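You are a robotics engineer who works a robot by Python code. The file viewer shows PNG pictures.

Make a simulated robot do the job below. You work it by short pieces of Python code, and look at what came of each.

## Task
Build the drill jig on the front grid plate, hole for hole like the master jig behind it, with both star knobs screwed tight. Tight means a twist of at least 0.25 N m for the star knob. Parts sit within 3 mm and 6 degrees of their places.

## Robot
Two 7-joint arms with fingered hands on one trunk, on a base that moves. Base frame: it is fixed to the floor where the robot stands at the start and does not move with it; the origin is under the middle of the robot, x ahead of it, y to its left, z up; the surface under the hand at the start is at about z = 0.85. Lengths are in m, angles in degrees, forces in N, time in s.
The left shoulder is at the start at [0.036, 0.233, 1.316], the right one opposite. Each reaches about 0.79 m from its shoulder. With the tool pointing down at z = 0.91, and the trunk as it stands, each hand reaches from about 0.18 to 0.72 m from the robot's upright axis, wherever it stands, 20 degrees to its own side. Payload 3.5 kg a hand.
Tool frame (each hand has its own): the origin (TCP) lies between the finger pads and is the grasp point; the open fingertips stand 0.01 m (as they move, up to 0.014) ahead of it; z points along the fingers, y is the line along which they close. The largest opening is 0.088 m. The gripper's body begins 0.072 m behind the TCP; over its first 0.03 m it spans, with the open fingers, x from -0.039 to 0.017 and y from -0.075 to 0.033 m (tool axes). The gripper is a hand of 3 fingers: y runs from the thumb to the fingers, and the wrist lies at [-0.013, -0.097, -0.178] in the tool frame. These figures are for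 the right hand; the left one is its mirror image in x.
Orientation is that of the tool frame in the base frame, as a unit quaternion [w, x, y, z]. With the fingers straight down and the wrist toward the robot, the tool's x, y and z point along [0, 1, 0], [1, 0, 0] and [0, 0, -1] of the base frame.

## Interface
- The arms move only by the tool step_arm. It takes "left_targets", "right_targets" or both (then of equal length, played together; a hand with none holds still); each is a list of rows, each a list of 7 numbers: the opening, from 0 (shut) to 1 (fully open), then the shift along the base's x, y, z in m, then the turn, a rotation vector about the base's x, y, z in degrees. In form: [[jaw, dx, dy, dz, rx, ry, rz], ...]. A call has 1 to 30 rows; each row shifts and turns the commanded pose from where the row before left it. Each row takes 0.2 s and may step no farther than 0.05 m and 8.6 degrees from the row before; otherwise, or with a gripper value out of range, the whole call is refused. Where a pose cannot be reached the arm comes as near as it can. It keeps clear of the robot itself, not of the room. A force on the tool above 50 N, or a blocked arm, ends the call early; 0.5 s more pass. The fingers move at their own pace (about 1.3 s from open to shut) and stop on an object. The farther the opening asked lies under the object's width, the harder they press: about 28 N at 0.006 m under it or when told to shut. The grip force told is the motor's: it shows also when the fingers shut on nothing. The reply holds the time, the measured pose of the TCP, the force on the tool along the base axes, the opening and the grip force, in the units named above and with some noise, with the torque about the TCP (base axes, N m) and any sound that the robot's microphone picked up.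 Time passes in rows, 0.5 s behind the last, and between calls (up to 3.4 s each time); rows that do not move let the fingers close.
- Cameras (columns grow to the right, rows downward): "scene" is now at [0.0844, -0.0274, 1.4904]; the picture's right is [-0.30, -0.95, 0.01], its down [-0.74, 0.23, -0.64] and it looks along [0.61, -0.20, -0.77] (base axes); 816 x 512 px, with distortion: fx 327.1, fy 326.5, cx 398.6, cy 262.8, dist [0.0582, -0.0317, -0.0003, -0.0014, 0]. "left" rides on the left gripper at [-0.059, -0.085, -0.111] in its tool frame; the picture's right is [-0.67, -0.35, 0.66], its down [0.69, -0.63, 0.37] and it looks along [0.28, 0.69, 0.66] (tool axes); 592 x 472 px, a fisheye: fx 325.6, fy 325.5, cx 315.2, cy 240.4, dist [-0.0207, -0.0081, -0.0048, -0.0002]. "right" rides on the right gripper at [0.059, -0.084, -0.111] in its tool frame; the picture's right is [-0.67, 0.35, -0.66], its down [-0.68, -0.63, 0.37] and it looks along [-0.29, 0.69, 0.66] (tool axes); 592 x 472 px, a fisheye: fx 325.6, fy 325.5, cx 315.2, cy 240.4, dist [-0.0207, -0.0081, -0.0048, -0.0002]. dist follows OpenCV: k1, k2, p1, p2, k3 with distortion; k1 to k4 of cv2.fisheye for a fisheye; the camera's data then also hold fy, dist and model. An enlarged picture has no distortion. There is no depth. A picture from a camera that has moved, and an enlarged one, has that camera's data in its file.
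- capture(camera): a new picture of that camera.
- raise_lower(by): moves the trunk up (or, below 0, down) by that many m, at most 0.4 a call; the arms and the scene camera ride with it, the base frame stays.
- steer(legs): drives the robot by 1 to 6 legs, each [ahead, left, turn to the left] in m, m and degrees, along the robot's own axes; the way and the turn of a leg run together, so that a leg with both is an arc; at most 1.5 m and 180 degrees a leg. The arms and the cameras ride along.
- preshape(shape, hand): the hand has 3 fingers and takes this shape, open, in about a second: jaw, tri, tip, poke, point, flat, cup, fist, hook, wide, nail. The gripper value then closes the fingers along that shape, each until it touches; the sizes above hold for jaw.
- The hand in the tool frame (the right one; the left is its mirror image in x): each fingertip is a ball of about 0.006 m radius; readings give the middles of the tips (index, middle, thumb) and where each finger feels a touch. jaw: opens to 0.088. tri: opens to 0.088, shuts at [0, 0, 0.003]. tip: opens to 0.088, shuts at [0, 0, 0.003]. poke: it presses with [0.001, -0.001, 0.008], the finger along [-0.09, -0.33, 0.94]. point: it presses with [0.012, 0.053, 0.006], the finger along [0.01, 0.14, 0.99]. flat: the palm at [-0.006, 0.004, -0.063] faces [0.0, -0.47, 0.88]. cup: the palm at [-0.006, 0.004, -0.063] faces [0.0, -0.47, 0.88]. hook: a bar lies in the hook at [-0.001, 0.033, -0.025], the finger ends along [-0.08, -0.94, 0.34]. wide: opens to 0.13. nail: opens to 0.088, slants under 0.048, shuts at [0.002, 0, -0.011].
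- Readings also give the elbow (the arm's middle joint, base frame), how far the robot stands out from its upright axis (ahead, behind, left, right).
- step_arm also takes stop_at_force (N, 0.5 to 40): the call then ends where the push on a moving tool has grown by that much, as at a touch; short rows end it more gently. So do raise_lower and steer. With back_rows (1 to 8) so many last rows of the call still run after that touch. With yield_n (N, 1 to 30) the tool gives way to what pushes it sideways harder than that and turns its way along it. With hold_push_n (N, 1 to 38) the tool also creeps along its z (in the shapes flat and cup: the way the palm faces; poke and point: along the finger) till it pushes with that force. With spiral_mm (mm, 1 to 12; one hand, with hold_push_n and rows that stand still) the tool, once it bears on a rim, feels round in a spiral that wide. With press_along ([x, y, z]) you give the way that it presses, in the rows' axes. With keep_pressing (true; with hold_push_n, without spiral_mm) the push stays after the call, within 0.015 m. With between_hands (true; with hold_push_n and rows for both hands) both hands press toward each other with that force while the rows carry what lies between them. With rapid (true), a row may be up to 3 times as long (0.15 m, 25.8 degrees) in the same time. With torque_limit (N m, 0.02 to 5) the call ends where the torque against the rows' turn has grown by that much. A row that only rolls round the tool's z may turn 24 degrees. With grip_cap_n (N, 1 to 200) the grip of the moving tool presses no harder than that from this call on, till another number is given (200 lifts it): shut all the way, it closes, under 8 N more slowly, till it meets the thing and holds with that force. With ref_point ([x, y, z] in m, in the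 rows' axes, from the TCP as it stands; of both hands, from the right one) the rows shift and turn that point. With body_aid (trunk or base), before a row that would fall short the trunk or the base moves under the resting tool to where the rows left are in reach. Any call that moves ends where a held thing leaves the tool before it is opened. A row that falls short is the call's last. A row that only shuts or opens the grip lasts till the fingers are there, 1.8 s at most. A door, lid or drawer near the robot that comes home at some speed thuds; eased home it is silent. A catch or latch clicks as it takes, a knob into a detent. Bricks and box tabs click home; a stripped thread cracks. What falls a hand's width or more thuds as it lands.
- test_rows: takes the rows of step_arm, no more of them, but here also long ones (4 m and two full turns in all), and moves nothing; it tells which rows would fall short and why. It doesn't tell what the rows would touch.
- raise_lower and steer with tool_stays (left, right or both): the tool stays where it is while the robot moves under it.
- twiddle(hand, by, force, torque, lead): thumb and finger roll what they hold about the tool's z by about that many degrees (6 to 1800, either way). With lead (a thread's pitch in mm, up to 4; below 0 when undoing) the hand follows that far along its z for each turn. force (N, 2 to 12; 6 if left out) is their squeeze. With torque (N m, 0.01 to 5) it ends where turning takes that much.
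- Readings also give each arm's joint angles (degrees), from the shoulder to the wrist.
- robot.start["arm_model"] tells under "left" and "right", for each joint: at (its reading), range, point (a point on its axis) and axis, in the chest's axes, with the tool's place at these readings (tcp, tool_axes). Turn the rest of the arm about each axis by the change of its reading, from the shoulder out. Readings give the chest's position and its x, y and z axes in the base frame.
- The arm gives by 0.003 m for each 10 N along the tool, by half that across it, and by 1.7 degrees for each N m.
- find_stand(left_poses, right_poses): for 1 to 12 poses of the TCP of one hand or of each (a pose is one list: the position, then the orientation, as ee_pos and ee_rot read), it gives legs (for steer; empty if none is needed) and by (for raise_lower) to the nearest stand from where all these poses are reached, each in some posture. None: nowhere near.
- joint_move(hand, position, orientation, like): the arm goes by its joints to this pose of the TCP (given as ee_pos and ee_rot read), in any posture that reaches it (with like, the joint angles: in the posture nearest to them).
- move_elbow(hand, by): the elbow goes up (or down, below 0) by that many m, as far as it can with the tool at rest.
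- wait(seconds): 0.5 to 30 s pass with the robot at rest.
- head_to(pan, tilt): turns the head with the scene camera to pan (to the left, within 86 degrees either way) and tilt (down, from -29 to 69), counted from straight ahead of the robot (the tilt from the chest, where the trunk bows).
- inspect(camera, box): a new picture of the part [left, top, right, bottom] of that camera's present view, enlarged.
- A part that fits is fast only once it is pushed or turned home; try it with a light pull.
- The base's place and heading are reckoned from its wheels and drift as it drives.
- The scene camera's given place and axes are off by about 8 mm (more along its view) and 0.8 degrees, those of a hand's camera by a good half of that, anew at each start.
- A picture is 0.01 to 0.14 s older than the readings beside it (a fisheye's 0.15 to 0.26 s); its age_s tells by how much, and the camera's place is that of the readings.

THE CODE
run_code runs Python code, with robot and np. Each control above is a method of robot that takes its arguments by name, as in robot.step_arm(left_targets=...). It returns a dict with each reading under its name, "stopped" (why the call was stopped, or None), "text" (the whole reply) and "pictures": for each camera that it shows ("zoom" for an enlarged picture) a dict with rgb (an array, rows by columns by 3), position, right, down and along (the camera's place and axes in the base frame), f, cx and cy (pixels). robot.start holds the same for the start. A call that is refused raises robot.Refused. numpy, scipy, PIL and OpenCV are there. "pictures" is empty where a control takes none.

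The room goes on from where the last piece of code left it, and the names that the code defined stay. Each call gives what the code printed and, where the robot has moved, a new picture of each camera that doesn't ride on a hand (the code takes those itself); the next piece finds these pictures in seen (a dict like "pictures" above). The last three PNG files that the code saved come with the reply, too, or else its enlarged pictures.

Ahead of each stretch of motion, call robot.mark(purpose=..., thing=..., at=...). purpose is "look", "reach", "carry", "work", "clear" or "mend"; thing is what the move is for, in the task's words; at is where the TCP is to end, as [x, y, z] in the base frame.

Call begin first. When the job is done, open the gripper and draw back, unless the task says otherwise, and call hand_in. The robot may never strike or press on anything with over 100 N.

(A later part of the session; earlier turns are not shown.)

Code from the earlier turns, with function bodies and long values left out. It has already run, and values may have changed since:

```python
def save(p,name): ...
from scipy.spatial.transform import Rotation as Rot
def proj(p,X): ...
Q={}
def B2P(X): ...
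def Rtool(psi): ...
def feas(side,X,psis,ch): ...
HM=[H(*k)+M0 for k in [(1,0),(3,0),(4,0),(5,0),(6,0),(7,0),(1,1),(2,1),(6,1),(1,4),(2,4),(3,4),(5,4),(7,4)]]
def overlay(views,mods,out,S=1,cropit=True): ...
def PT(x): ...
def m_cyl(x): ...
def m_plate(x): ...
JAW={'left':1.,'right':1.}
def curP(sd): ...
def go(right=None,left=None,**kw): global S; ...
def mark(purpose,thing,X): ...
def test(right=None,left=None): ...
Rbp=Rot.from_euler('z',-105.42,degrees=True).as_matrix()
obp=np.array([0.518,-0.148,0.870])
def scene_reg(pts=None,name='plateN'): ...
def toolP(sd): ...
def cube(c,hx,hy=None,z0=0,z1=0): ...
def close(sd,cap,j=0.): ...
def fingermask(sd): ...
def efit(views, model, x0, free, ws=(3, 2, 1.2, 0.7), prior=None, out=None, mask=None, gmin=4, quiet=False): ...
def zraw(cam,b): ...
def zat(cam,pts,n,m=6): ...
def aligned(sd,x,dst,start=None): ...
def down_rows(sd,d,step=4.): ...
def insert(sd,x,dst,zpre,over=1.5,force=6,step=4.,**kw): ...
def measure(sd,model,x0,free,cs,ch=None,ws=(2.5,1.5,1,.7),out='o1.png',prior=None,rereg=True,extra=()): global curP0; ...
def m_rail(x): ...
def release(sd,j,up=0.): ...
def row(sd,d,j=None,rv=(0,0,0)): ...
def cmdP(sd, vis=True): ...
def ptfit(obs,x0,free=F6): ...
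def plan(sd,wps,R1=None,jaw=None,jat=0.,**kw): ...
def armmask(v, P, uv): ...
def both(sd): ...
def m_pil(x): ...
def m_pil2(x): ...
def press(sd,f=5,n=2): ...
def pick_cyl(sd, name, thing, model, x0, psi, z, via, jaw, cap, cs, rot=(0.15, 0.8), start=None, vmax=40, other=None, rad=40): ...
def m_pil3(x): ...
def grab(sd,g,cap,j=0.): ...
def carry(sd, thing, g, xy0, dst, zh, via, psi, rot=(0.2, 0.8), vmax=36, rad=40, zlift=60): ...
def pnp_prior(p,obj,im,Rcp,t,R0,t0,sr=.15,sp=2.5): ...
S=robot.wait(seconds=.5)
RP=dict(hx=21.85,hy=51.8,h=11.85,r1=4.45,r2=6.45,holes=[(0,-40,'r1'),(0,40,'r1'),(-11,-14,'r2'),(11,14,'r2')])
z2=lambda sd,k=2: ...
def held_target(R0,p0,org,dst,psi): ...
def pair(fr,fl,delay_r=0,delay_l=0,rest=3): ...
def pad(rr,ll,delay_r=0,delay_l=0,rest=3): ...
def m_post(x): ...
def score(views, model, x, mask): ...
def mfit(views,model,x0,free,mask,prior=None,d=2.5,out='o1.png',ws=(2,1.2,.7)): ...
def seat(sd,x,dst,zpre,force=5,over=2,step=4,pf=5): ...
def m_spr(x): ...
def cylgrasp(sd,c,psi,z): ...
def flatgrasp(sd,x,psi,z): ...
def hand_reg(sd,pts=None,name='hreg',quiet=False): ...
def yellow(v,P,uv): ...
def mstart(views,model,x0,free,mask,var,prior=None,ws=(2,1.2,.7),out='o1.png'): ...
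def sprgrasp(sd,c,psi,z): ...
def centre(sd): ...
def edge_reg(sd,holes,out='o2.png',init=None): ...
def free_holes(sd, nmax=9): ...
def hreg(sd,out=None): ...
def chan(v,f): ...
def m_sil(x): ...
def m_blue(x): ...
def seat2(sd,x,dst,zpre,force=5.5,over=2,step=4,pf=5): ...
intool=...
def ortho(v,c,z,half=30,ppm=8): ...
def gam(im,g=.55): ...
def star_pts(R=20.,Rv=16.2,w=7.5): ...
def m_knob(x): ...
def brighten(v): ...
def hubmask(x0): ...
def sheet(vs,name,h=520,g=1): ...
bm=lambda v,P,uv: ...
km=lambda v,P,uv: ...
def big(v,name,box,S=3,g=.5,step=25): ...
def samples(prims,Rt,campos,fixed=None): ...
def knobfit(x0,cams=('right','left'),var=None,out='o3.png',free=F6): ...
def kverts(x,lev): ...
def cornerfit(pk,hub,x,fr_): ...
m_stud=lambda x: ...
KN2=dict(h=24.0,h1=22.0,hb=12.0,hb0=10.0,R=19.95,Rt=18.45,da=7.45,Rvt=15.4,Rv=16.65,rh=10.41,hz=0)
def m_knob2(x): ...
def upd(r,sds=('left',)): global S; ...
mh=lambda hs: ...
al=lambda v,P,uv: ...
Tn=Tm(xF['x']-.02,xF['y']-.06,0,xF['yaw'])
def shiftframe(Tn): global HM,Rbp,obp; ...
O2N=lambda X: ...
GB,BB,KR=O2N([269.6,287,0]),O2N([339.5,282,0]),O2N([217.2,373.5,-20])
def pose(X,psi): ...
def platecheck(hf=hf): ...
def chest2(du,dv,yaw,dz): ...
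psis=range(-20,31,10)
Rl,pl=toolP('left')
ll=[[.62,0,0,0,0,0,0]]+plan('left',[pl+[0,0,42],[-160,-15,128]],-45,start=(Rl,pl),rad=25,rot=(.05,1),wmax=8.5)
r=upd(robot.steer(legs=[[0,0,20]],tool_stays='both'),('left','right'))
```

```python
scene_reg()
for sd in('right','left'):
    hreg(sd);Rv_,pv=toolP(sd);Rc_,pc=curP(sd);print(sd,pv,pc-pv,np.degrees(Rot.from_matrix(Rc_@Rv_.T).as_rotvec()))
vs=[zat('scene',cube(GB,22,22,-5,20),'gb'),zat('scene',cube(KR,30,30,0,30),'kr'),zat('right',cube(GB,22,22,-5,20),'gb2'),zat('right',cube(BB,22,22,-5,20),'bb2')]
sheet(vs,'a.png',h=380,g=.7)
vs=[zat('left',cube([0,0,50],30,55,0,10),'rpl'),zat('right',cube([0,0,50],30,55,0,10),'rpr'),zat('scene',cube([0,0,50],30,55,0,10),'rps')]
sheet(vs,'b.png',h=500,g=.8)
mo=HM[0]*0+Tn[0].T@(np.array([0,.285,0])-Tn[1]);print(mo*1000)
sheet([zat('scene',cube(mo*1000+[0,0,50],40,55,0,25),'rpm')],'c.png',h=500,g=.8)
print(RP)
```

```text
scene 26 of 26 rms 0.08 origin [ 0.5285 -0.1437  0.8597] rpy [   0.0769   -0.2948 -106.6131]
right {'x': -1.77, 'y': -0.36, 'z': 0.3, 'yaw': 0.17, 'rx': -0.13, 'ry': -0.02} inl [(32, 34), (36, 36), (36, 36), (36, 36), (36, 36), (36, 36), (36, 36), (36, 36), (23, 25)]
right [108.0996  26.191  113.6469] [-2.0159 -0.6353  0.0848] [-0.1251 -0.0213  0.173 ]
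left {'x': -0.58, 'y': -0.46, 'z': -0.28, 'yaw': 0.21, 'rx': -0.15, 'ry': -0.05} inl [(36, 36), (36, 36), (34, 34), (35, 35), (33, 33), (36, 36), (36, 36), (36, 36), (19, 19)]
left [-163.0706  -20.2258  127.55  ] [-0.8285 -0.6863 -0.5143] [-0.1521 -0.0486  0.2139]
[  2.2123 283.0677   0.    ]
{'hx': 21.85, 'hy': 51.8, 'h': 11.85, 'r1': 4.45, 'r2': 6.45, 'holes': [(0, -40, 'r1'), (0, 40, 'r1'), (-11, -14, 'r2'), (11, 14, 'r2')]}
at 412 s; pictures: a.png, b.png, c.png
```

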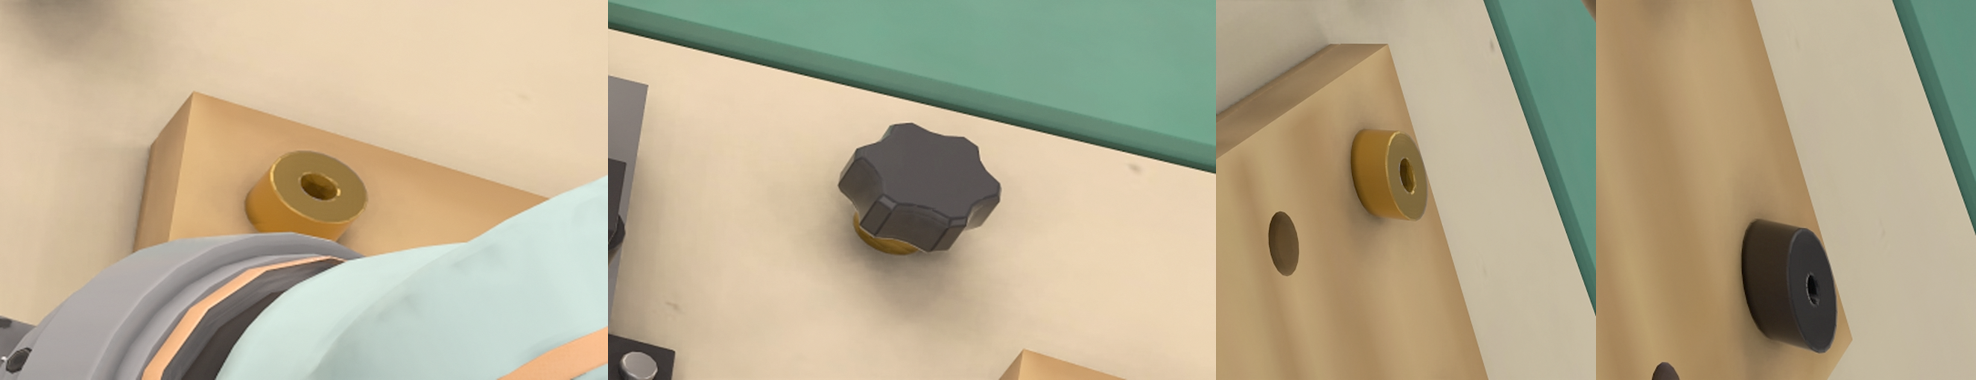

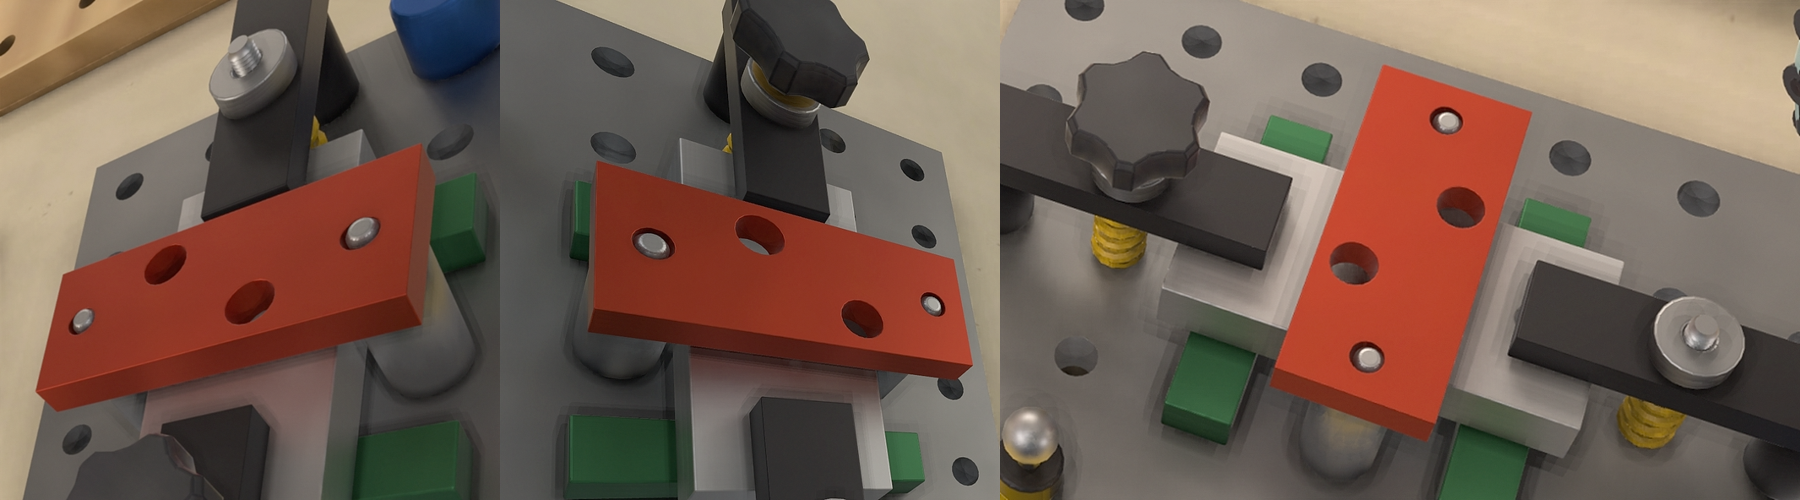

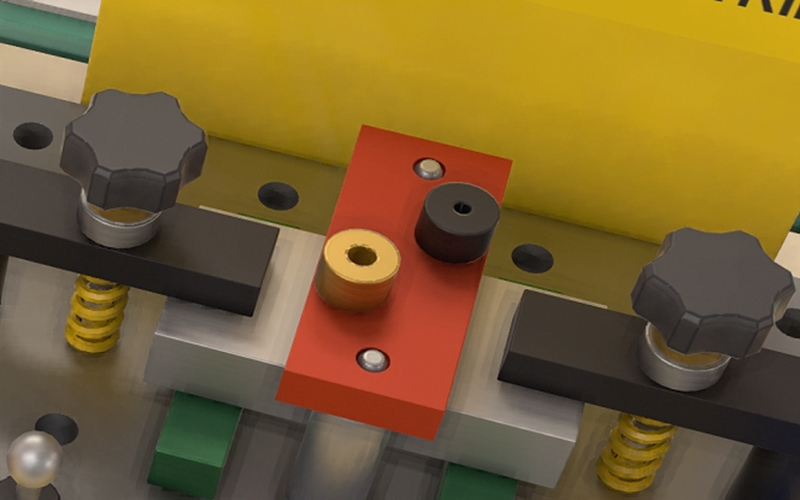

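```python
Rz=Rot.from_euler('z',.19,degrees=True).as_matrix();obp=obp+Rbp@np.array([-1.4,-.6,-.2])/1000;Rbp=Rbp@Rz
xr=efit([Q['rpl'],Q['rpr'],Q['rps']],m_plate,dict(RP,x=-.75,y=.9,z=45.46,yaw=-.56),['x','y','z','yaw'],ws=(2,1.2,.7,.5),out='o1.png')
Rp_,tp_=PT(xr);HG=tp_*1000+Rp_@[-11,-14,11.85];HB=tp_*1000+Rp_@[11,14,11.85];print(HG,HB)
hg=efit([Q['rpl'],Q['rpr'],Q['rps']],mh([(0,0)]),dict(x=HG[0],y=HG[1],z=HG[2]),['x','y','z'],ws=(1.2,.7,.5))
hb=efit([Q['rpl'],Q['rpr'],Q['rps']],mh([(0,0)]),dict(x=HB[0],y=HB[1],z=HB[2]),['x','y','z'],ws=(1.2,.7,.5))
xg=mstart([Q['gb'],Q['gb2']],m_cyl,dict(x=GB[0],y=GB[1],z=0,r=10.5,h=10.5,ri=3.3),['x','y','z','r','h','ri'],al,dict(x=(-2,0,2),y=(-2,0,2)),out='o2.png')
xb=mstart([Q['bb2']],m_cyl,dict(xg,x=BB[0],y=BB[1],ri=2),['x','y','ri'],al,dict(x=(-2,0,2),y=(-2,0,2)),out=None)
x0=dict(KN2,x=KR[0],y=KR[1],z=-20,yaw=-2,rx=0,ry=0);hm=hubmask(x0)
xkr=mstart([brighten(Q['kr'])],m_knob2,x0,['x','y','yaw'],hm,dict(x=(-2,0,2),y=(-2,0,2)),out='o3.png')
```

```text
{'x': -0.73, 'y': 1.01, 'z': 45.01, 'yaw': -0.63} inl [(206, 242), (216, 239), (208, 221)]
[-11.8827 -12.8639  56.8642] [10.4239 14.8925 56.8642]
{'x': -12.06, 'y': -12.85, 'z': 56.88} inl [(33, 36), (31, 36), (35, 36)]
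{'x': 10.62, 'y': 14.93, 'z': 56.89} inl [(36, 36), (36, 36), (36, 36)]
4848 {'x': 271.83, 'y': 289.17, 'z': -0.33, 'r': 10.44, 'h': 10.75, 'ri': 3.69}
4844 {'x': 271.82, 'y': 289.14, 'z': -0.32, 'r': 10.43, 'h': 10.76, 'ri': 3.7}
4843 {'x': 271.83, 'y': 289.18, 'z': -0.33, 'r': 10.43, 'h': 10.75, 'ri': 3.69}
4841 {'x': 271.81, 'y': 289.09, 'z': -0.28, 'r': 10.42, 'h': 10.77, 'ri': 3.69}
2435 {'x': 341.9, 'y': 285.39, 'ri': 2.08}
2434 {'x': 341.9, 'y': 285.4, 'ri': 2.08}
2434 {'x': 341.9, 'y': 285.4, 'ri': 2.08}
2431 {'x': 341.9, 'y': 285.4, 'ri': 2.07}
1330 {'x': 218.04, 'y': 375.54, 'yaw': -1.41}
1329 {'x': 218.05, 'y': 375.54, 'yaw': -1.45}
1329 {'x': 218.07, 'y': 375.55, 'yaw': -1.54}
1329 {'x': 218.07, 'y': 375.55, 'yaw': -1.43}
at 412 s; pictures: o1.png, o2.png, o3.png
```

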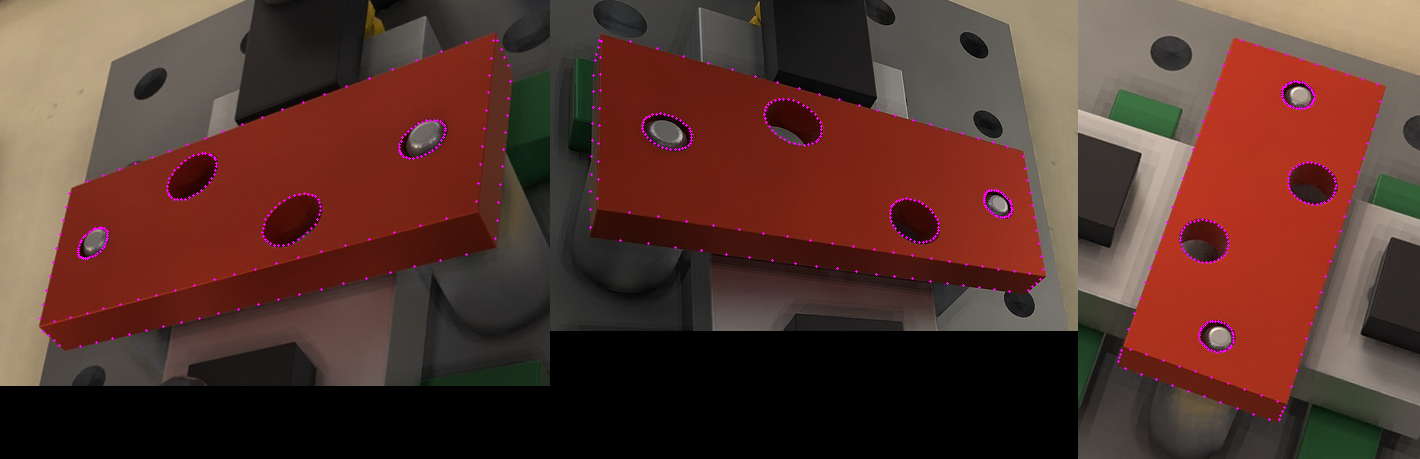

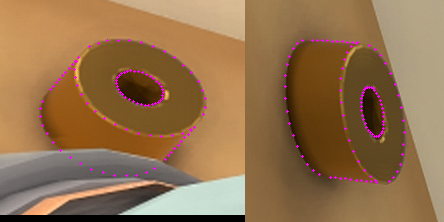

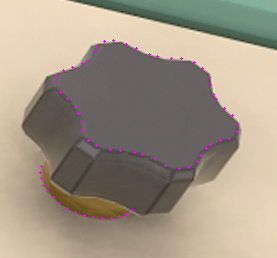

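```python
BUSH=dict(r=10.45,h=10.7)
GB=np.array([271.8,289.2,-.3]);BB=np.array([341.9,285.4,-.3]);KR=np.array([218.05,375.5,-20])
Rr,pr=toolP('right')
for psi in(45,35,25):
    tg=cylgrasp('right',GB,psi,30)
    rr=plan('right',[[225,170,105],tg+[0,0,45],tg],psi,start=(Rr,pr),rad=45,jaw=.44)
    rr+=[[.44,0,0,0,0,0,0]]*3
    if test(rr+down_rows('right',20,10)): break
print(psi,len(rr))
mark('reach','gold drill bushing',tg-[0,0,19]);go(rr)
hreg('right');R0,p0=toolP('right');print(p0,curP('right')[1])
v=zat('right',cube(GB,18,18,0,14),'g1')
xg=mstart([v],m_cyl,dict(BUSH,x=GB[0],y=GB[1],z=GB[2],ri=3.7),['x','y','z'],both('right'),dict(x=(-2,0,2),y=(-2,0,2)),out='o1.png');intool('right',xg)
save(robot.capture(camera='right')['pictures']['right'],'right.png')
```

```text
45 15
t 415.5 stopped: None
right [271.6 290.   29.2] psi 44.8 F [-0.4  0.9 -0.5] T [ 0.01 -0.02  0.  ] open 0.0366 grip 0.1 q [42.7, 61.9, -48.7, 50.9, 120.5, -49.7, -32.6]
  | left_mean force: [0.03, 0.05, 0.05]
  | right_mean force: [-0.11, -0.09, 0.19]
  | right joints allow a turn about the tool's z of: [20.0, -20.0]
right {'x': -1.21, 'y': -0.89, 'z': 0.56, 'yaw': -0.01, 'rx': -0.01, 'ry': -0.05} inl [(36, 36), (36, 36), (14, 16), (36, 36), (36, 36)]
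[272.2509 290.3751  30.0382] [271.1546 289.4654  30.5667]
2202 {'x': 271.77, 'y': 288.36, 'z': 0.61}
2202 {'x': 271.77, 'y': 288.36, 'z': 0.61}
2202 {'x': 271.77, 'y': 288.35, 'z': 0.62}
2201 {'x': 271.77, 'y': 288.34, 'z': 0.65}
right part in tool [ 1.7849 -1.1215 29.4258]
at 415 s; pictures: scene, o1.png, right.png
```

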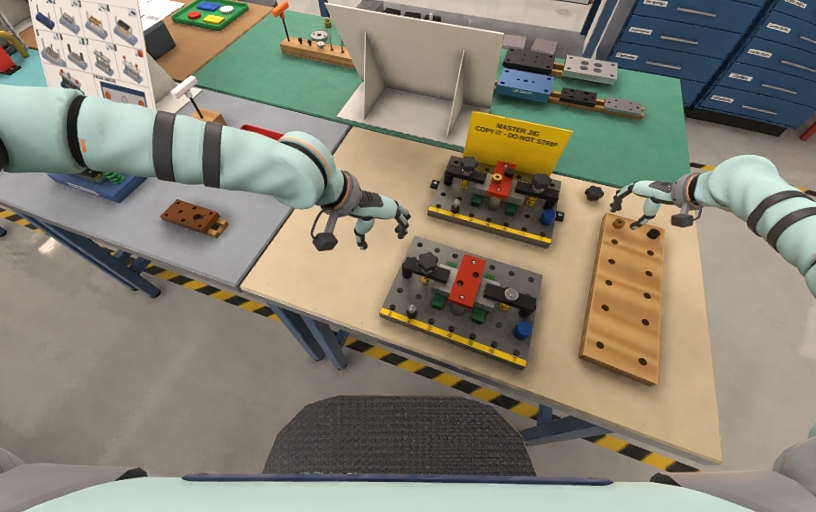

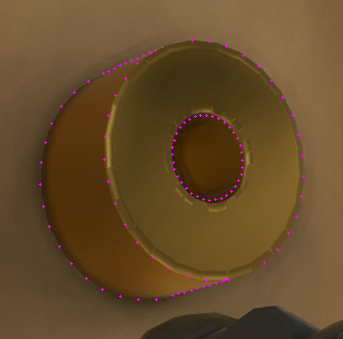

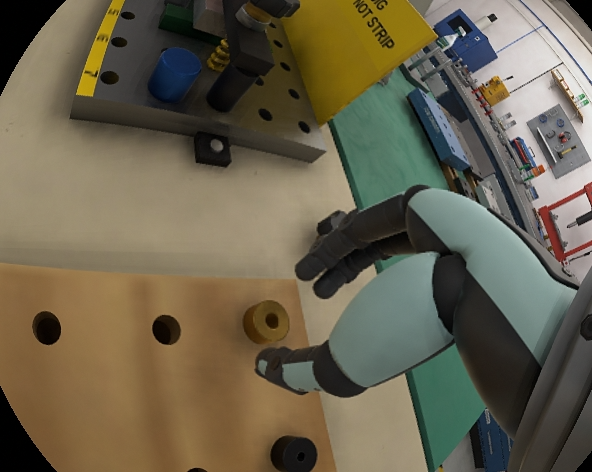

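```python
R1=Rtool(45);c_=np.array([271.8,288.6,0]);tg=c_+[0,0,11.5]-R1@np.array([-.9,-.5,0])
rr=plan('right',[tg],R1,start=(R0,p0),vmax=6)+z2('right',1)
go(rr,stop_at_force=6)
hreg('right');R0,p0=toolP('right');print(p0,R0.T@(c_-p0))
if not S['stopped']:
    close('right',8);centre('right')
save(robot.capture(camera='right')['pictures']['right'],'right.png')
```

```text
t 416.7 stopped: None
right [269.  288.2  12. ] psi 44.8 F [ 0.3 -0.7  1.3] T [ 0.03 -0.   -0.04] open 0.0367 grip 0.1 q [41.8, 59.4, -47.9, 48.1, 120.3, -48.7, -35.3]
  | right_touch: [-, [-0.0079, 0.0246, 0.0103], -]
  | right joints allow a turn about the tool's z of: [10.0, -10.0]
right {'x': -1.44, 'y': 0.34, 'z': -0.43, 'yaw': -0.02, 'rx': 0.03, 'ry': -0.04} inl [(36, 36), (36, 36), (14, 15), (36, 36)]
[269.9654 287.7722  11.8931] [-1.8859 -0.7265 11.8917]
t 417.4 stopped: None
right [268.3 286.9  12.3] psi 44.8 F [ 0.5 -0.3  1.6] T [-0.06 -0.06  0.01] open 0.0191 grip 0.1 q [41.9, 59.4, -48.0, 48.1, 120.2, -48.9, -35.2]
  | left_mean force: [-0.03, -0.29, -0.2]
  | right_mean force: [-0.16, -0.1, 1.66]
  | right_touch: [-, -, [0.0031, -0.0217, 0.0112]]
  | right joints allow a turn about the tool's z of: [10.0, -10.0]
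[[0.0048, 0.0155, 0.0038], [-0.0086, 0.0161, 0.0043], [0.0, -0.0193, 0.0033]] ['right_touch: [-, -, [0.0031, -0.0217, 0.0112]]']
touches [[0.0031, -0.0217, 0.0112]]
at 418 s; pictures: scene, right.png
```

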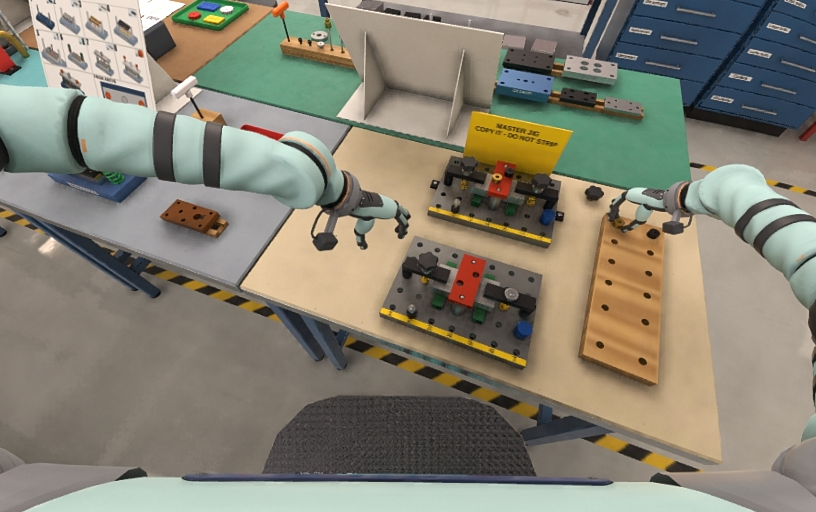

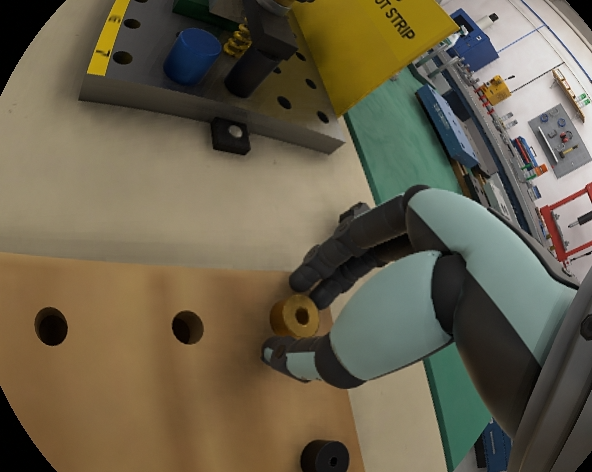

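```python
hreg('right');R0,p0=toolP('right');e=R0.T@(c_-p0);print(p0,e)
d=R0@np.array([e[0]+.9,e[1]+.5,0])*.8+[0,0,.9]
go([row('right',d,0.)]+[row('right',[0,0,0],0.)]*3,grip_cap_n=8);print(S['right_fingertips']);centre('right')
hreg('right');R0,p0=toolP('right');e=R0.T@(c_-p0);print(p0,e)
sheet([zat('right',cube(GB,22,22,0,20),'g1')],'a.png',g=.7)
```

```text
right {'x': -0.91, 'y': 1.64, 'z': 0.39, 'yaw': -0.02, 'rx': -0.04, 'ry': -0.02} inl [(36, 36), (36, 36), (13, 15), (36, 36)]
[270.2558 287.139   11.507 ] [-2.1176 -0.0571 11.5084]
t 418.5 stopped: None
right [269.5 288.6  11.1] psi 44.8 F [ 0.6  0.6 -1.6] T [ 0.01 -0.01 -0.02] open 0.0142 grip 7.1 q [41.9, 59.4, -47.9, 47.9, 120.4, -49.0, -35.4]
  | left_mean force: [0.16, -0.32, 0.32]
  | right_mean force: [-0.3, 0.34, -0.2]
  | right_touch: [[0.0023, 0.0078, 0.0031], [-0.0073, 0.009, 0.003], [-0.0014, -0.0109, 0.0029]]
  | right joints allow a turn about the tool's z of: [10.0, -10.0]
[[0.0054, 0.0113, 0.003], [-0.0083, 0.0117, 0.0034], [-0.0006, -0.0149, 0.0019]]
centre by touch [-3.6425 -0.7402] r 10.404302396559086
right {'x': -1.56, 'y': 1.35, 'z': 1.73, 'yaw': -0.06, 'rx': -0.01, 'ry': -0.02} inl [(36, 36), (36, 36), (11, 16), (36, 36)]
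[270.6465 287.9639  11.3418] [-1.2661 -0.3792 11.3413]
at 419 s; pictures: scene, a.png
```

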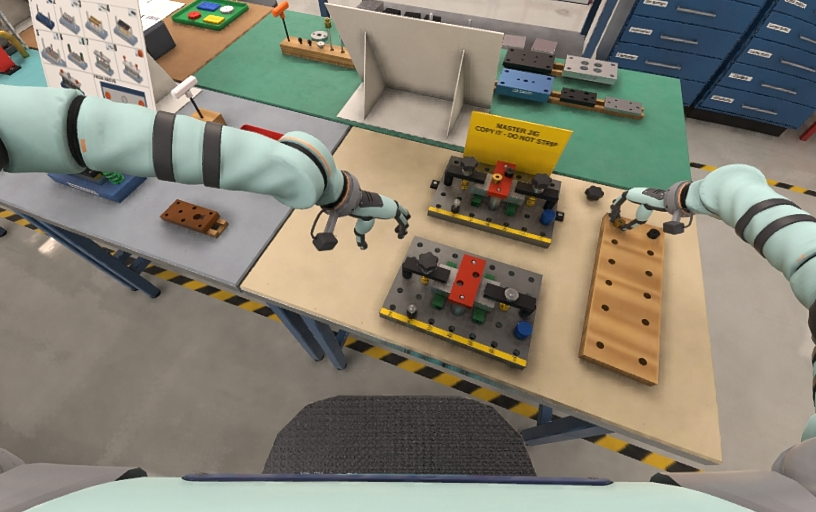

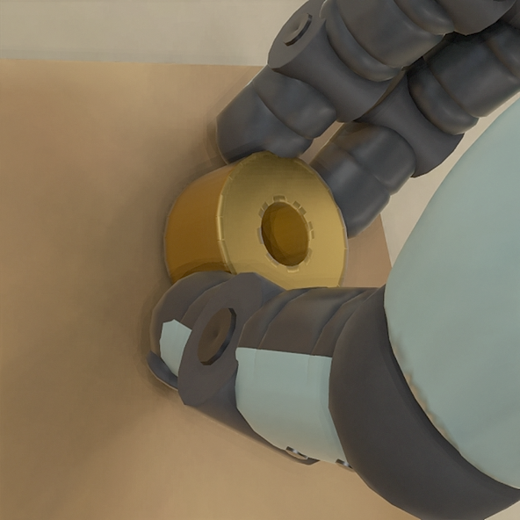

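```python
HG=np.array([-12.05,-12.85,56.9]);HB=np.array([10.6,14.9,56.9])
tg=HG+[0,0,19]-R1@np.array([-1.2,-.4,11.3])
up=[row('right',[0,0,z]) for z in(3,5,6,7)]
rr=up+plan('right',[p0+[0,0,75],[190,170,115],tg+[12,12,25],tg],45,start=(R0,p0+[0,0,21]),rad=35,vmax=40)+z2('right',3)
print(len(rr))
if test(rr):
    mark('carry','gold drill bushing',tg-[0,0,19]);go(rr);centre('right')
    hreg('right');hreg('left');scene_reg();R0,p0=toolP('right');print(p0);cb_=p0+R0@np.array([-1.2,-.4,11.3]);print(cb_)
    vs=[zat(cm,cube(cb_,16,16,-22,14),'b'+cm) for cm in('right','left','scene')];sheet(vs,'a.png',g=.7,h=480)
```

```text
24
t 424.0 stopped: None
right [-16.1 -12.5  90.5] psi 45.3 F [ 0.2 -0.1  0.6] T [-0.02 -0.03 -0.01] open 0.0147 grip 8.3 q [46.5, 53.3, -65.4, 130.8, 53.6, -85.8, 88.2]
  | left_mean force: [0.03, -0.23, 0.18]
  | right_mean force: [-0.09, 0.12, -0.3]
  | right_touch: [[0.0045, 0.0082, 0.0034], [-0.007, 0.0088, 0.0029], [-0.0001, -0.0098, 0.0025]]
  | right joints allow a turn about the tool's z of: [50.0, -300.0]
centre by touch [-1.6834  0.1924] r 10.117115104255026
right {'x': 1.09, 'y': 1.73, 'z': 0.84, 'yaw': 0.07, 'rx': -0.04, 'ry': 0.03} inl [(34, 36), (36, 36), (36, 36), (36, 36), (36, 36), (36, 36), (27, 29), (36, 36), (0, 0)]
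left {'x': 0.8, 'y': 0.36, 'z': -0.44, 'yaw': 0.07, 'rx': -0.2, 'ry': 0.01} inl [(36, 36), (36, 36), (34, 34), (34, 34), (32, 32), (36, 36), (36, 36), (36, 36), (19, 19)]
scene 21 of 21 rms 0.08 origin [ 0.5284 -0.1437  0.8597] rpy [   0.0698   -0.2657 -106.6149]
[-17.0984 -14.3406  89.2876]
[-15.9826 -13.8199  77.9839]
at 424 s; pictures: scene, a.png
```

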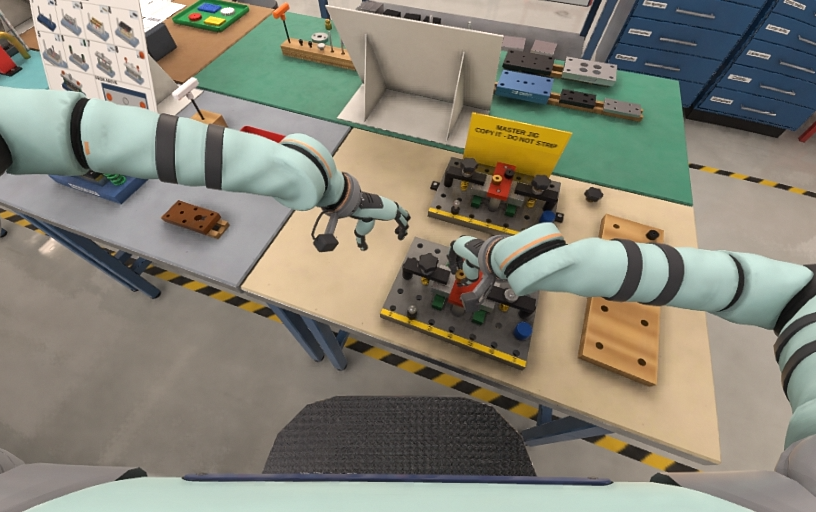

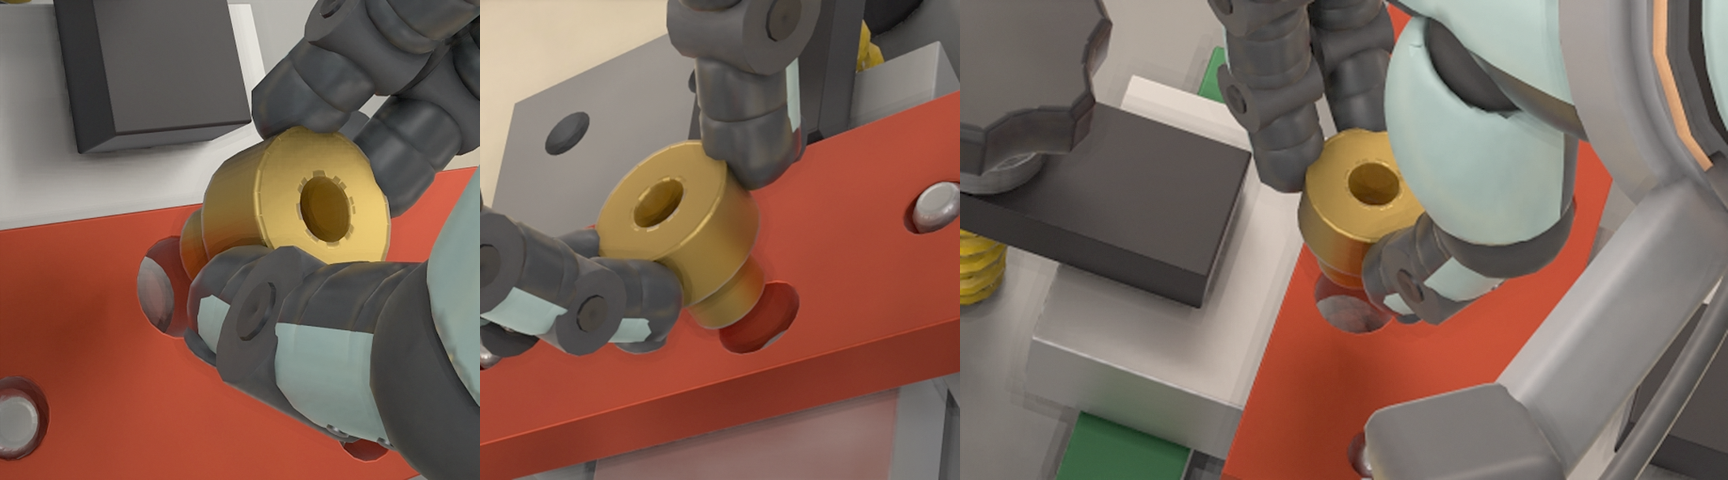

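```python
def m_bush(x): return [('circ',0,0,0,x['r'],'near'),('circ',0,0,x['h'],x['r']-.3,'far'),('side',0,0,0,x['h'],x['r']),('circ',0,0,x['h'],x['ri'],'all'),('circ',0,0,-x['L'],x['rp']-.4,'near'),('side',0,0,-x['L'],-x['L']+5,x['rp'])],PT(x)
def bushmask(x0):
    fr,fl=fingermask('right'),fingermask('left')
    def m(v,P,uv):
        o=np.array([x0['x'],x0['y'],x0['z']])/1000;c=np.array(v['position']);low=P[:,2]<o[2]-.004
        s_=(o[2]-P[:,2])/(c[2]-P[:,2]);Y=P+(c-P)*s_[:,None];return (~low|(np.hypot(*(Y-o)[:,:2].T)>.0112))&fr(v,P,uv)&fl(v,P,uv)&armmask(v,P,uv)
    return m
x0=dict(BUSH,x=cb_[0],y=cb_[1],z=cb_[2],rx=0,ry=0,ri=3.7,L=14,rp=6)
xg=mstart(vs,m_bush,x0,['x','y','z','rx','ry','L','rp','h'],bushmask(x0),dict(x=(-1.5,0,1.5),y=(-1.5,0,1.5),L=(-2,0,2)),prior=dict(rx=3,ry=3),out='o1.png');intool('right',xg)
```

```text
4167 {'x': -15.28, 'y': -12.41, 'z': 78.16, 'rx': -0.46, 'ry': -0.74, 'L': 20.78, 'rp': 4.43, 'h': 10.89}
4071 {'x': -15.33, 'y': -12.52, 'z': 78.19, 'rx': -1.09, 'ry': -0.39, 'L': 20.31, 'rp': 4.65, 'h': 10.86}
3923 {'x': -15.43, 'y': -13.24, 'z': 78.36, 'rx': -5.74, 'ry': 0.54, 'L': 18.3, 'rp': 6.29, 'h': 10.9}
3886 {'x': -15.44, 'y': -13.3, 'z': 78.26, 'rx': -5.47, 'ry': 0.44, 'L': 18.17, 'rp': 6.3, 'h': 11.02}
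right part in tool [-2.6958  0.0934 11.1134]
at 424 s; pictures: o1.png
```

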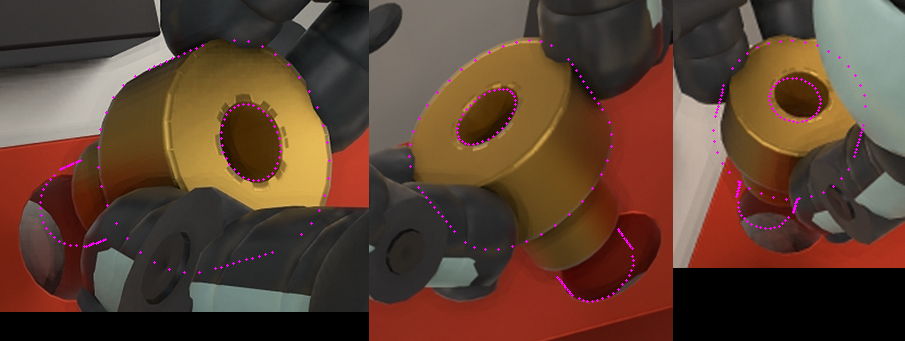

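```python
x0=dict(xg,rx=0,ry=0,L=11,rp=6);bmk=bushmask(x0)
xg=mstart(vs[:2],m_bush,x0,['x','y','z','rx','ry','L','rp'],bmk,dict(L=(-1,0,1)),prior=dict(rx=3,ry=3),ws=(1.2,.8,.5),out=None)
for v in vs: efit([v],m_bush,xg,['x','y'],ws=(1.5,1,.6),mask=bmk)
overlay(vs,[m_bush(xg)],'o1.png');intool('right',xg)
```

```text
3419 {'x': -15.34, 'y': -12.55, 'z': 78.21, 'rx': -0.7, 'ry': -0.51, 'L': 11.77, 'rp': 6.05}
3370 {'x': -15.34, 'y': -12.55, 'z': 78.21, 'rx': -0.71, 'ry': -0.55, 'L': 11.76, 'rp': 6.06}
3369 {'x': -15.34, 'y': -12.54, 'z': 78.21, 'rx': -0.69, 'ry': -0.53, 'L': 11.77, 'rp': 6.06}
{'x': -15.33, 'y': -12.57} inl [(53, 60)]
{'x': -15.34, 'y': -12.53} inl [(72, 76)]
{'x': -14.68, 'y': -11.19} inl [(39, 42)]
right part in tool [-2.5512  0.0383 11.0657]
at 424 s; pictures: o1.png
```

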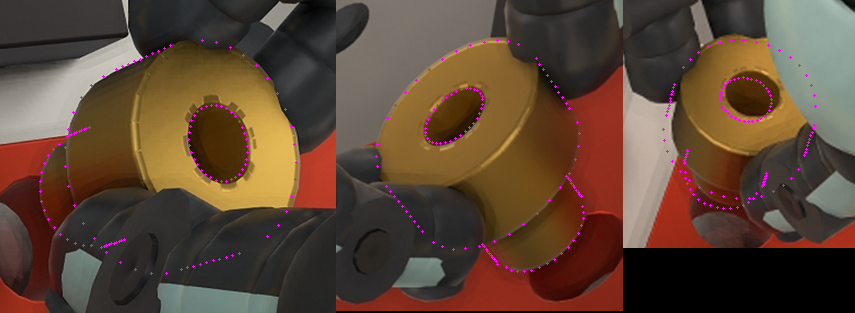

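```python
BUSH=dict(r=10.45,h=10.9,L=11.8,rp=6.05)
xm=dict(xg,x=-15.0,y=-11.9,rx=0,ry=0)
R0,p0=toolP('right');R1_,p1=aligned('right',xm,dict(x=HG[0],y=HG[1],z=56.9+11.8+2))
go(plan('right',[p1],R1_,start=(R0,p0),N=3)+z2('right',3),grip_cap_n=6.5)
def bushfit(c,ri,out='o1.png'):
    hreg('right');hreg('left');scene_reg()
    vs=[zat(cm,cube(c,16,16,-14,14),'b'+cm) for cm in('right','left','scene')];x0=dict(BUSH,x=c[0],y=c[1],z=c[2],rx=0,ry=0,ri=ri);mk=bushmask(x0)
    x=mstart(vs[:2],m_bush,x0,['x','y','z','rx','ry'],mk,dict(x=(-1,1),y=(-1,1),z=(-1,1)),prior=dict(rx=3,ry=3),ws=(1.5,.9,.5),out=None)
    xs=efit([vs[2]],m_bush,x,['x','y'],ws=(1.5,1,.6),mask=mk);overlay(vs,[m_bush(x)],out);intool('right',x);return x,xs
xg,xgs=bushfit([HG[0],HG[1],70.7],3.7)
```

```text
t 425.3 stopped: None
right [-13.  -13.6  80.8] psi 45.3 F [-0.3 -0.2  0.4] T [-0.01  0.02  0.02] open 0.0141 grip 6.5 q [45.2, 53.4, -65.8, 130.4, 51.6, -84.7, 87.6]
  | left_mean force: [0.13, -0.16, 0.19]
  | right_mean force: [0.08, -0.47, -0.62]
  | right_touch: [[0.0032, 0.0081, 0.0032], [-0.0072, 0.0088, 0.0027], [-0.0012, -0.0097, 0.0034]]
  | right joints allow a turn about the tool's z of: [50.0, -300.0]
right {'x': 0.24, 'y': 0.24, 'z': 0.16, 'yaw': 0.11, 'rx': 0.0, 'ry': -0.03} inl [(34, 36), (36, 36), (36, 36), (36, 36), (36, 36), (36, 36), (36, 36), (36, 36), (0, 0)]
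left {'x': 0.76, 'y': 0.37, 'z': -0.55, 'yaw': 0.07, 'rx': -0.19, 'ry': 0.01} inl [(36, 36), (36, 36), (35, 35), (35, 36), (33, 33), (36, 36), (36, 36), (36, 36), (20, 20)]
scene 21 of 21 rms 0.1 origin [ 0.5284 -0.1436  0.8597] rpy [   0.0791   -0.255  -106.6144]
3516 {'x': -11.09, 'y': -11.99, 'z': 69.03, 'rx': -0.0, 'ry': -0.29}
3505 {'x': -11.08, 'y': -12.01, 'z': 69.04, 'rx': -0.09, 'ry': -0.33}
3474 {'x': -11.05, 'y': -11.98, 'z': 69.0, 'rx': -0.12, 'ry': -0.33}
3474 {'x': -11.05, 'y': -11.99, 'z': 69.0, 'rx': -0.11, 'ry': -0.33}
{'x': -11.32, 'y': -11.85} inl [(46, 51)]
right part in tool [-2.848  -0.1635 11.0447]
at 425 s; pictures: scene, o1.png
```

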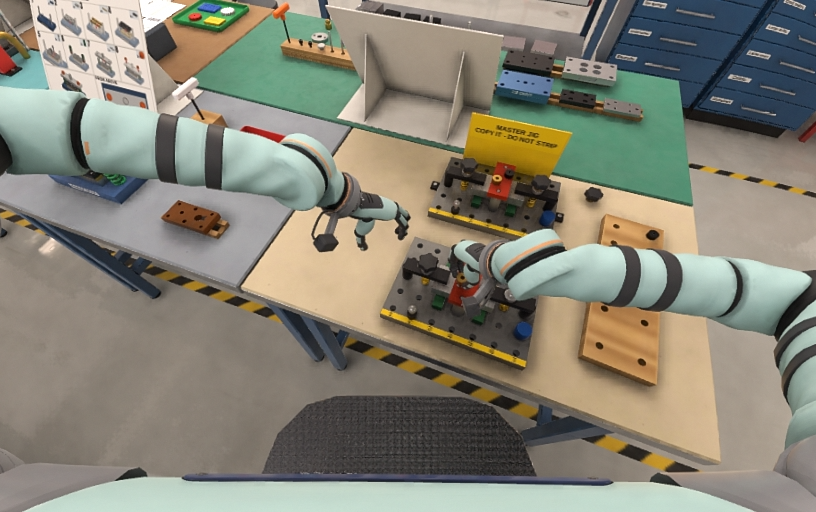

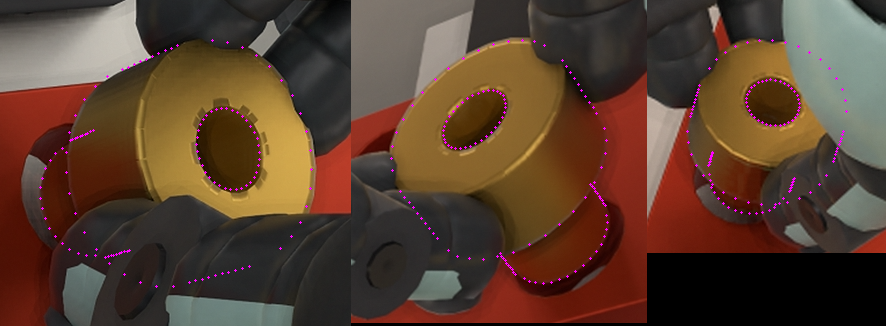

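```python
xm=dict(xg,x=-11.15,y=-11.95,rx=0,ry=0)
left_=seat('right',xm,dict(x=HG[0],y=HG[1],z=56.9),69.2,force=5,over=1.5,step=3,pf=4)
xg,xgs=bushfit([HG[0],HG[1],56.9+max(0,left_)],3.7)
```

```text
t 427.2 stopped: None
right [-13.2 -13.8  69. ] psi 45.3 F [-0.4 -0.1  3.1] T [-0.01 -0.07  0.  ] open 0.0141 grip 6.6 q [43.7, 52.7, -66.5, 129.1, 49.1, -83.1, 86.8]
  | right_touch: [[0.0027, 0.0081, 0.0034], [-0.0076, 0.0099, 0.0032], [-0.0006, -0.0117, 0.0051]]
  | right joints allow a turn about the tool's z of: [50.0, -290.0]
above seat 0.3
t 428.0 stopped: None
right [-13.2 -14.   68.9] psi 45.3 F [-0.1 -0.1  3.6] T [ 0.01 -0.03 -0.02] open 0.0141 grip 6.7 q [43.7, 52.7, -66.5, 129.0, 49.2, -83.1, 86.7]
  | left_mean force: [-0.02, -0.01, 0.32]
  | right_mean force: [0.08, 0.56, 3.2]
  | right_touch: [[0.0036, 0.008, 0.0037], [-0.0073, 0.0091, 0.0029], [-0.0008, -0.0134, 0.0051]]
  | right joints allow a turn about the tool's z of: [50.0, -290.0]
above seat 0.2
right {'x': 0.62, 'y': 0.48, 'z': 1.37, 'yaw': 0.07, 'rx': -0.09, 'ry': -0.01} inl [(35, 36), (36, 36), (36, 36), (36, 36), (36, 36), (36, 36), (36, 36), (7, 11)]
left {'x': 0.71, 'y': 0.26, 'z': -0.52, 'yaw': 0.07, 'rx': -0.19, 'ry': 0.0} inl [(36, 36), (36, 36), (35, 35), (34, 34), (34, 34), (36, 36), (36, 36), (36, 36), (18, 19)]
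scene 22 of 22 rms 0.09 origin [ 0.5285 -0.1436  0.8597] rpy [   0.0815   -0.2752 -106.6172]
2793 {'x': -10.64, 'y': -12.43, 'z': 57.18, 'rx': 1.37, 'ry': -1.26}
2776 {'x': -10.71, 'y': -12.37, 'z': 57.18, 'rx': 1.73, 'ry': -0.75}
2770 {'x': -10.68, 'y': -12.35, 'z': 57.18, 'rx': 1.79, 'ry': -0.98}
2766 {'x': -10.7, 'y': -12.35, 'z': 57.19, 'rx': 1.87, 'ry': -0.84}
{'x': -10.8, 'y': -12.15} inl [(39, 47)]
right part in tool [-2.9414 -0.1788 10.5824]
at 428 s; pictures: scene, o1.png
```

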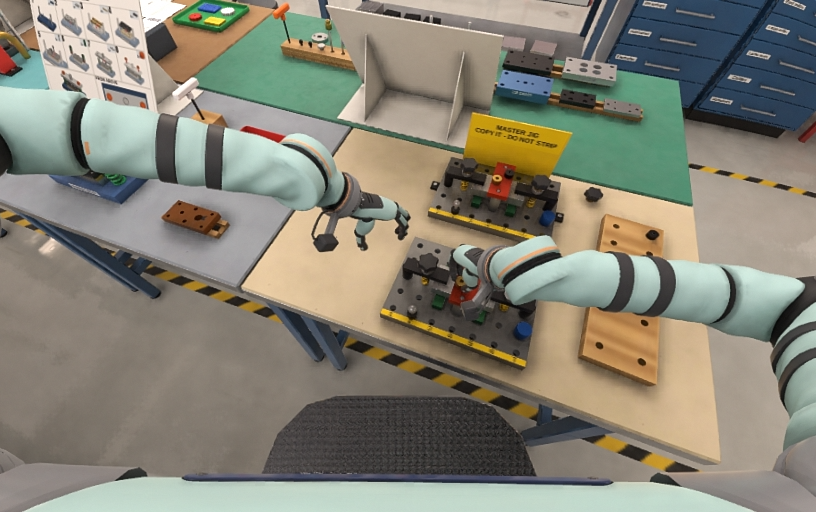

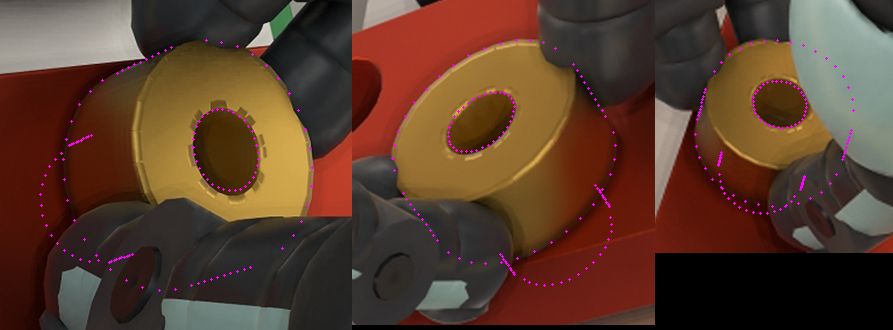

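```python
mark('clear','gold drill bushing',[-12,-13,100]);go([row('right',[0,0,1.2],.44),row('right',[0,0,0],.44)])
R0,p0=toolP('right');p0=p0+[0,0,.5]
for psi in(30,20,10):
    tg=cylgrasp('right',BB,psi,30)
    rr=plan('right',[p0+[0,0,48],[250,175,112],tg+[0,0,45],tg],psi,start=(R0,p0),rad=35,rot=(.1,.85),vmax=44)+z2('right',3)
    if test(rr+down_rows('right',20,10)): break
print(psi,len(rr))
mark('reach','black drill bushing',tg-[0,0,18]);go(rr)
hreg('right');R0,p0=toolP('right');print(p0,curP('right')[1])
v=zat('right',cube(BB,18,18,0,14),'g1')
xb=mstart([brighten(v)],m_cyl,dict(BUSH,x=BB[0],y=BB[1],z=BB[2],ri=2.1),['x','y','z'],both('right'),dict(x=(-2,0,2),y=(-2,0,2)),out='o1.png');intool('right',xb)
save(robot.capture(camera='right')['pictures']['right'],'right.png')
hreg('left');scene_reg()
vs=[zat('left',cube([0,0,50],30,55,0,20),'rpl'),zat('scene',cube([0,0,50],30,55,0,20),'rps')]
gm=lambda v,P,uv:np.linalg.norm(uv-proj(v,np.array([[-.011,-.0125,.063]]))[0],axis=1)>v['f']*.014/np.linalg.norm(v['position']-[0,0,.06])
xr=efit(vs,m_plate,xr,['x','y','z','yaw'],ws=(2,1.2,.7,.5),mask=gm,out='o2.png')
hb=efit(vs,mh([(0,0)]),dict(x=HB[0]+1,y=HB[1],z=HB[2]),['x','y','z'],ws=(2,1.2,.7,.5))
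xg=efit(vs,m_cyl,dict(BUSH,x=-11,y=-12.4,z=57,ri=3.7),['x','y','z'],ws=(1.2,.7,.5))
```

```text
t 428.9 stopped: None
right [-13.  -13.8  69. ] psi 45.3 F [ 0.8 -0.1  1.9] T [-0.03  0.    0.01] open 0.0198 grip 0.0 q [43.7, 52.8, -66.5, 129.1, 49.3, -83.1, 86.8]
  | right_touch: [-, -, [0.0024, -0.0198, 0.0101]]
  | right joints allow a turn about the tool's z of: [50.0, -290.0]
30 20
t 434.0 stopped: None
right [340.4 287.2  28.9] psi 30.1 F [-1.   1.2 -1.1] T [ 0.04  0.01 -0.05] open 0.0387 grip 0.1 q [38.0, 67.7, -50.2, 52.7, 117.6, -41.1, -23.2]
  | left_mean force: [0.14, 0.16, 0.09]
  | right_mean force: [-0.12, 0.03, -0.04]
  | right joints allow a turn about the tool's z of: [10.0, -20.0]
right no holes: readings only
[340.3876 286.7434  29.4592] [340.3876 286.7434  29.4592]
2231 {'x': 339.7, 'y': 285.27, 'z': 0.33}
2230 {'x': 339.69, 'y': 285.29, 'z': 0.31}
2228 {'x': 339.69, 'y': 285.29, 'z': 0.3}
2228 {'x': 339.69, 'y': 285.29, 'z': 0.3}
right part in tool [ 1.4308 -0.9976 29.1249]
left {'x': 2.0, 'y': 1.5, 'z': 1.59, 'yaw': 0.03, 'rx': -0.23, 'ry': -0.04} inl [(36, 36), (36, 36), (34, 34), (33, 33), (36, 36), (36, 36), (36, 36), (36, 36), (18, 18)]
scene 28 of 28 rms 0.15 origin [ 0.5285 -0.1437  0.8597] rpy [   0.0961   -0.2652 -106.6029]
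{'x': -0.27, 'y': 0.94, 'z': 45.16, 'yaw': -0.07} inl [(148, 206), (176, 182)]
{'x': 10.91, 'y': 15.0, 'z': 57.0} inl [(36, 36), (36, 36)]
{'x': -10.88, 'y': -12.4, 'z': 57.06} inl [(97, 104), (94, 97)]
at 434 s; pictures: scene, o1.png, right.png, o2.png
```

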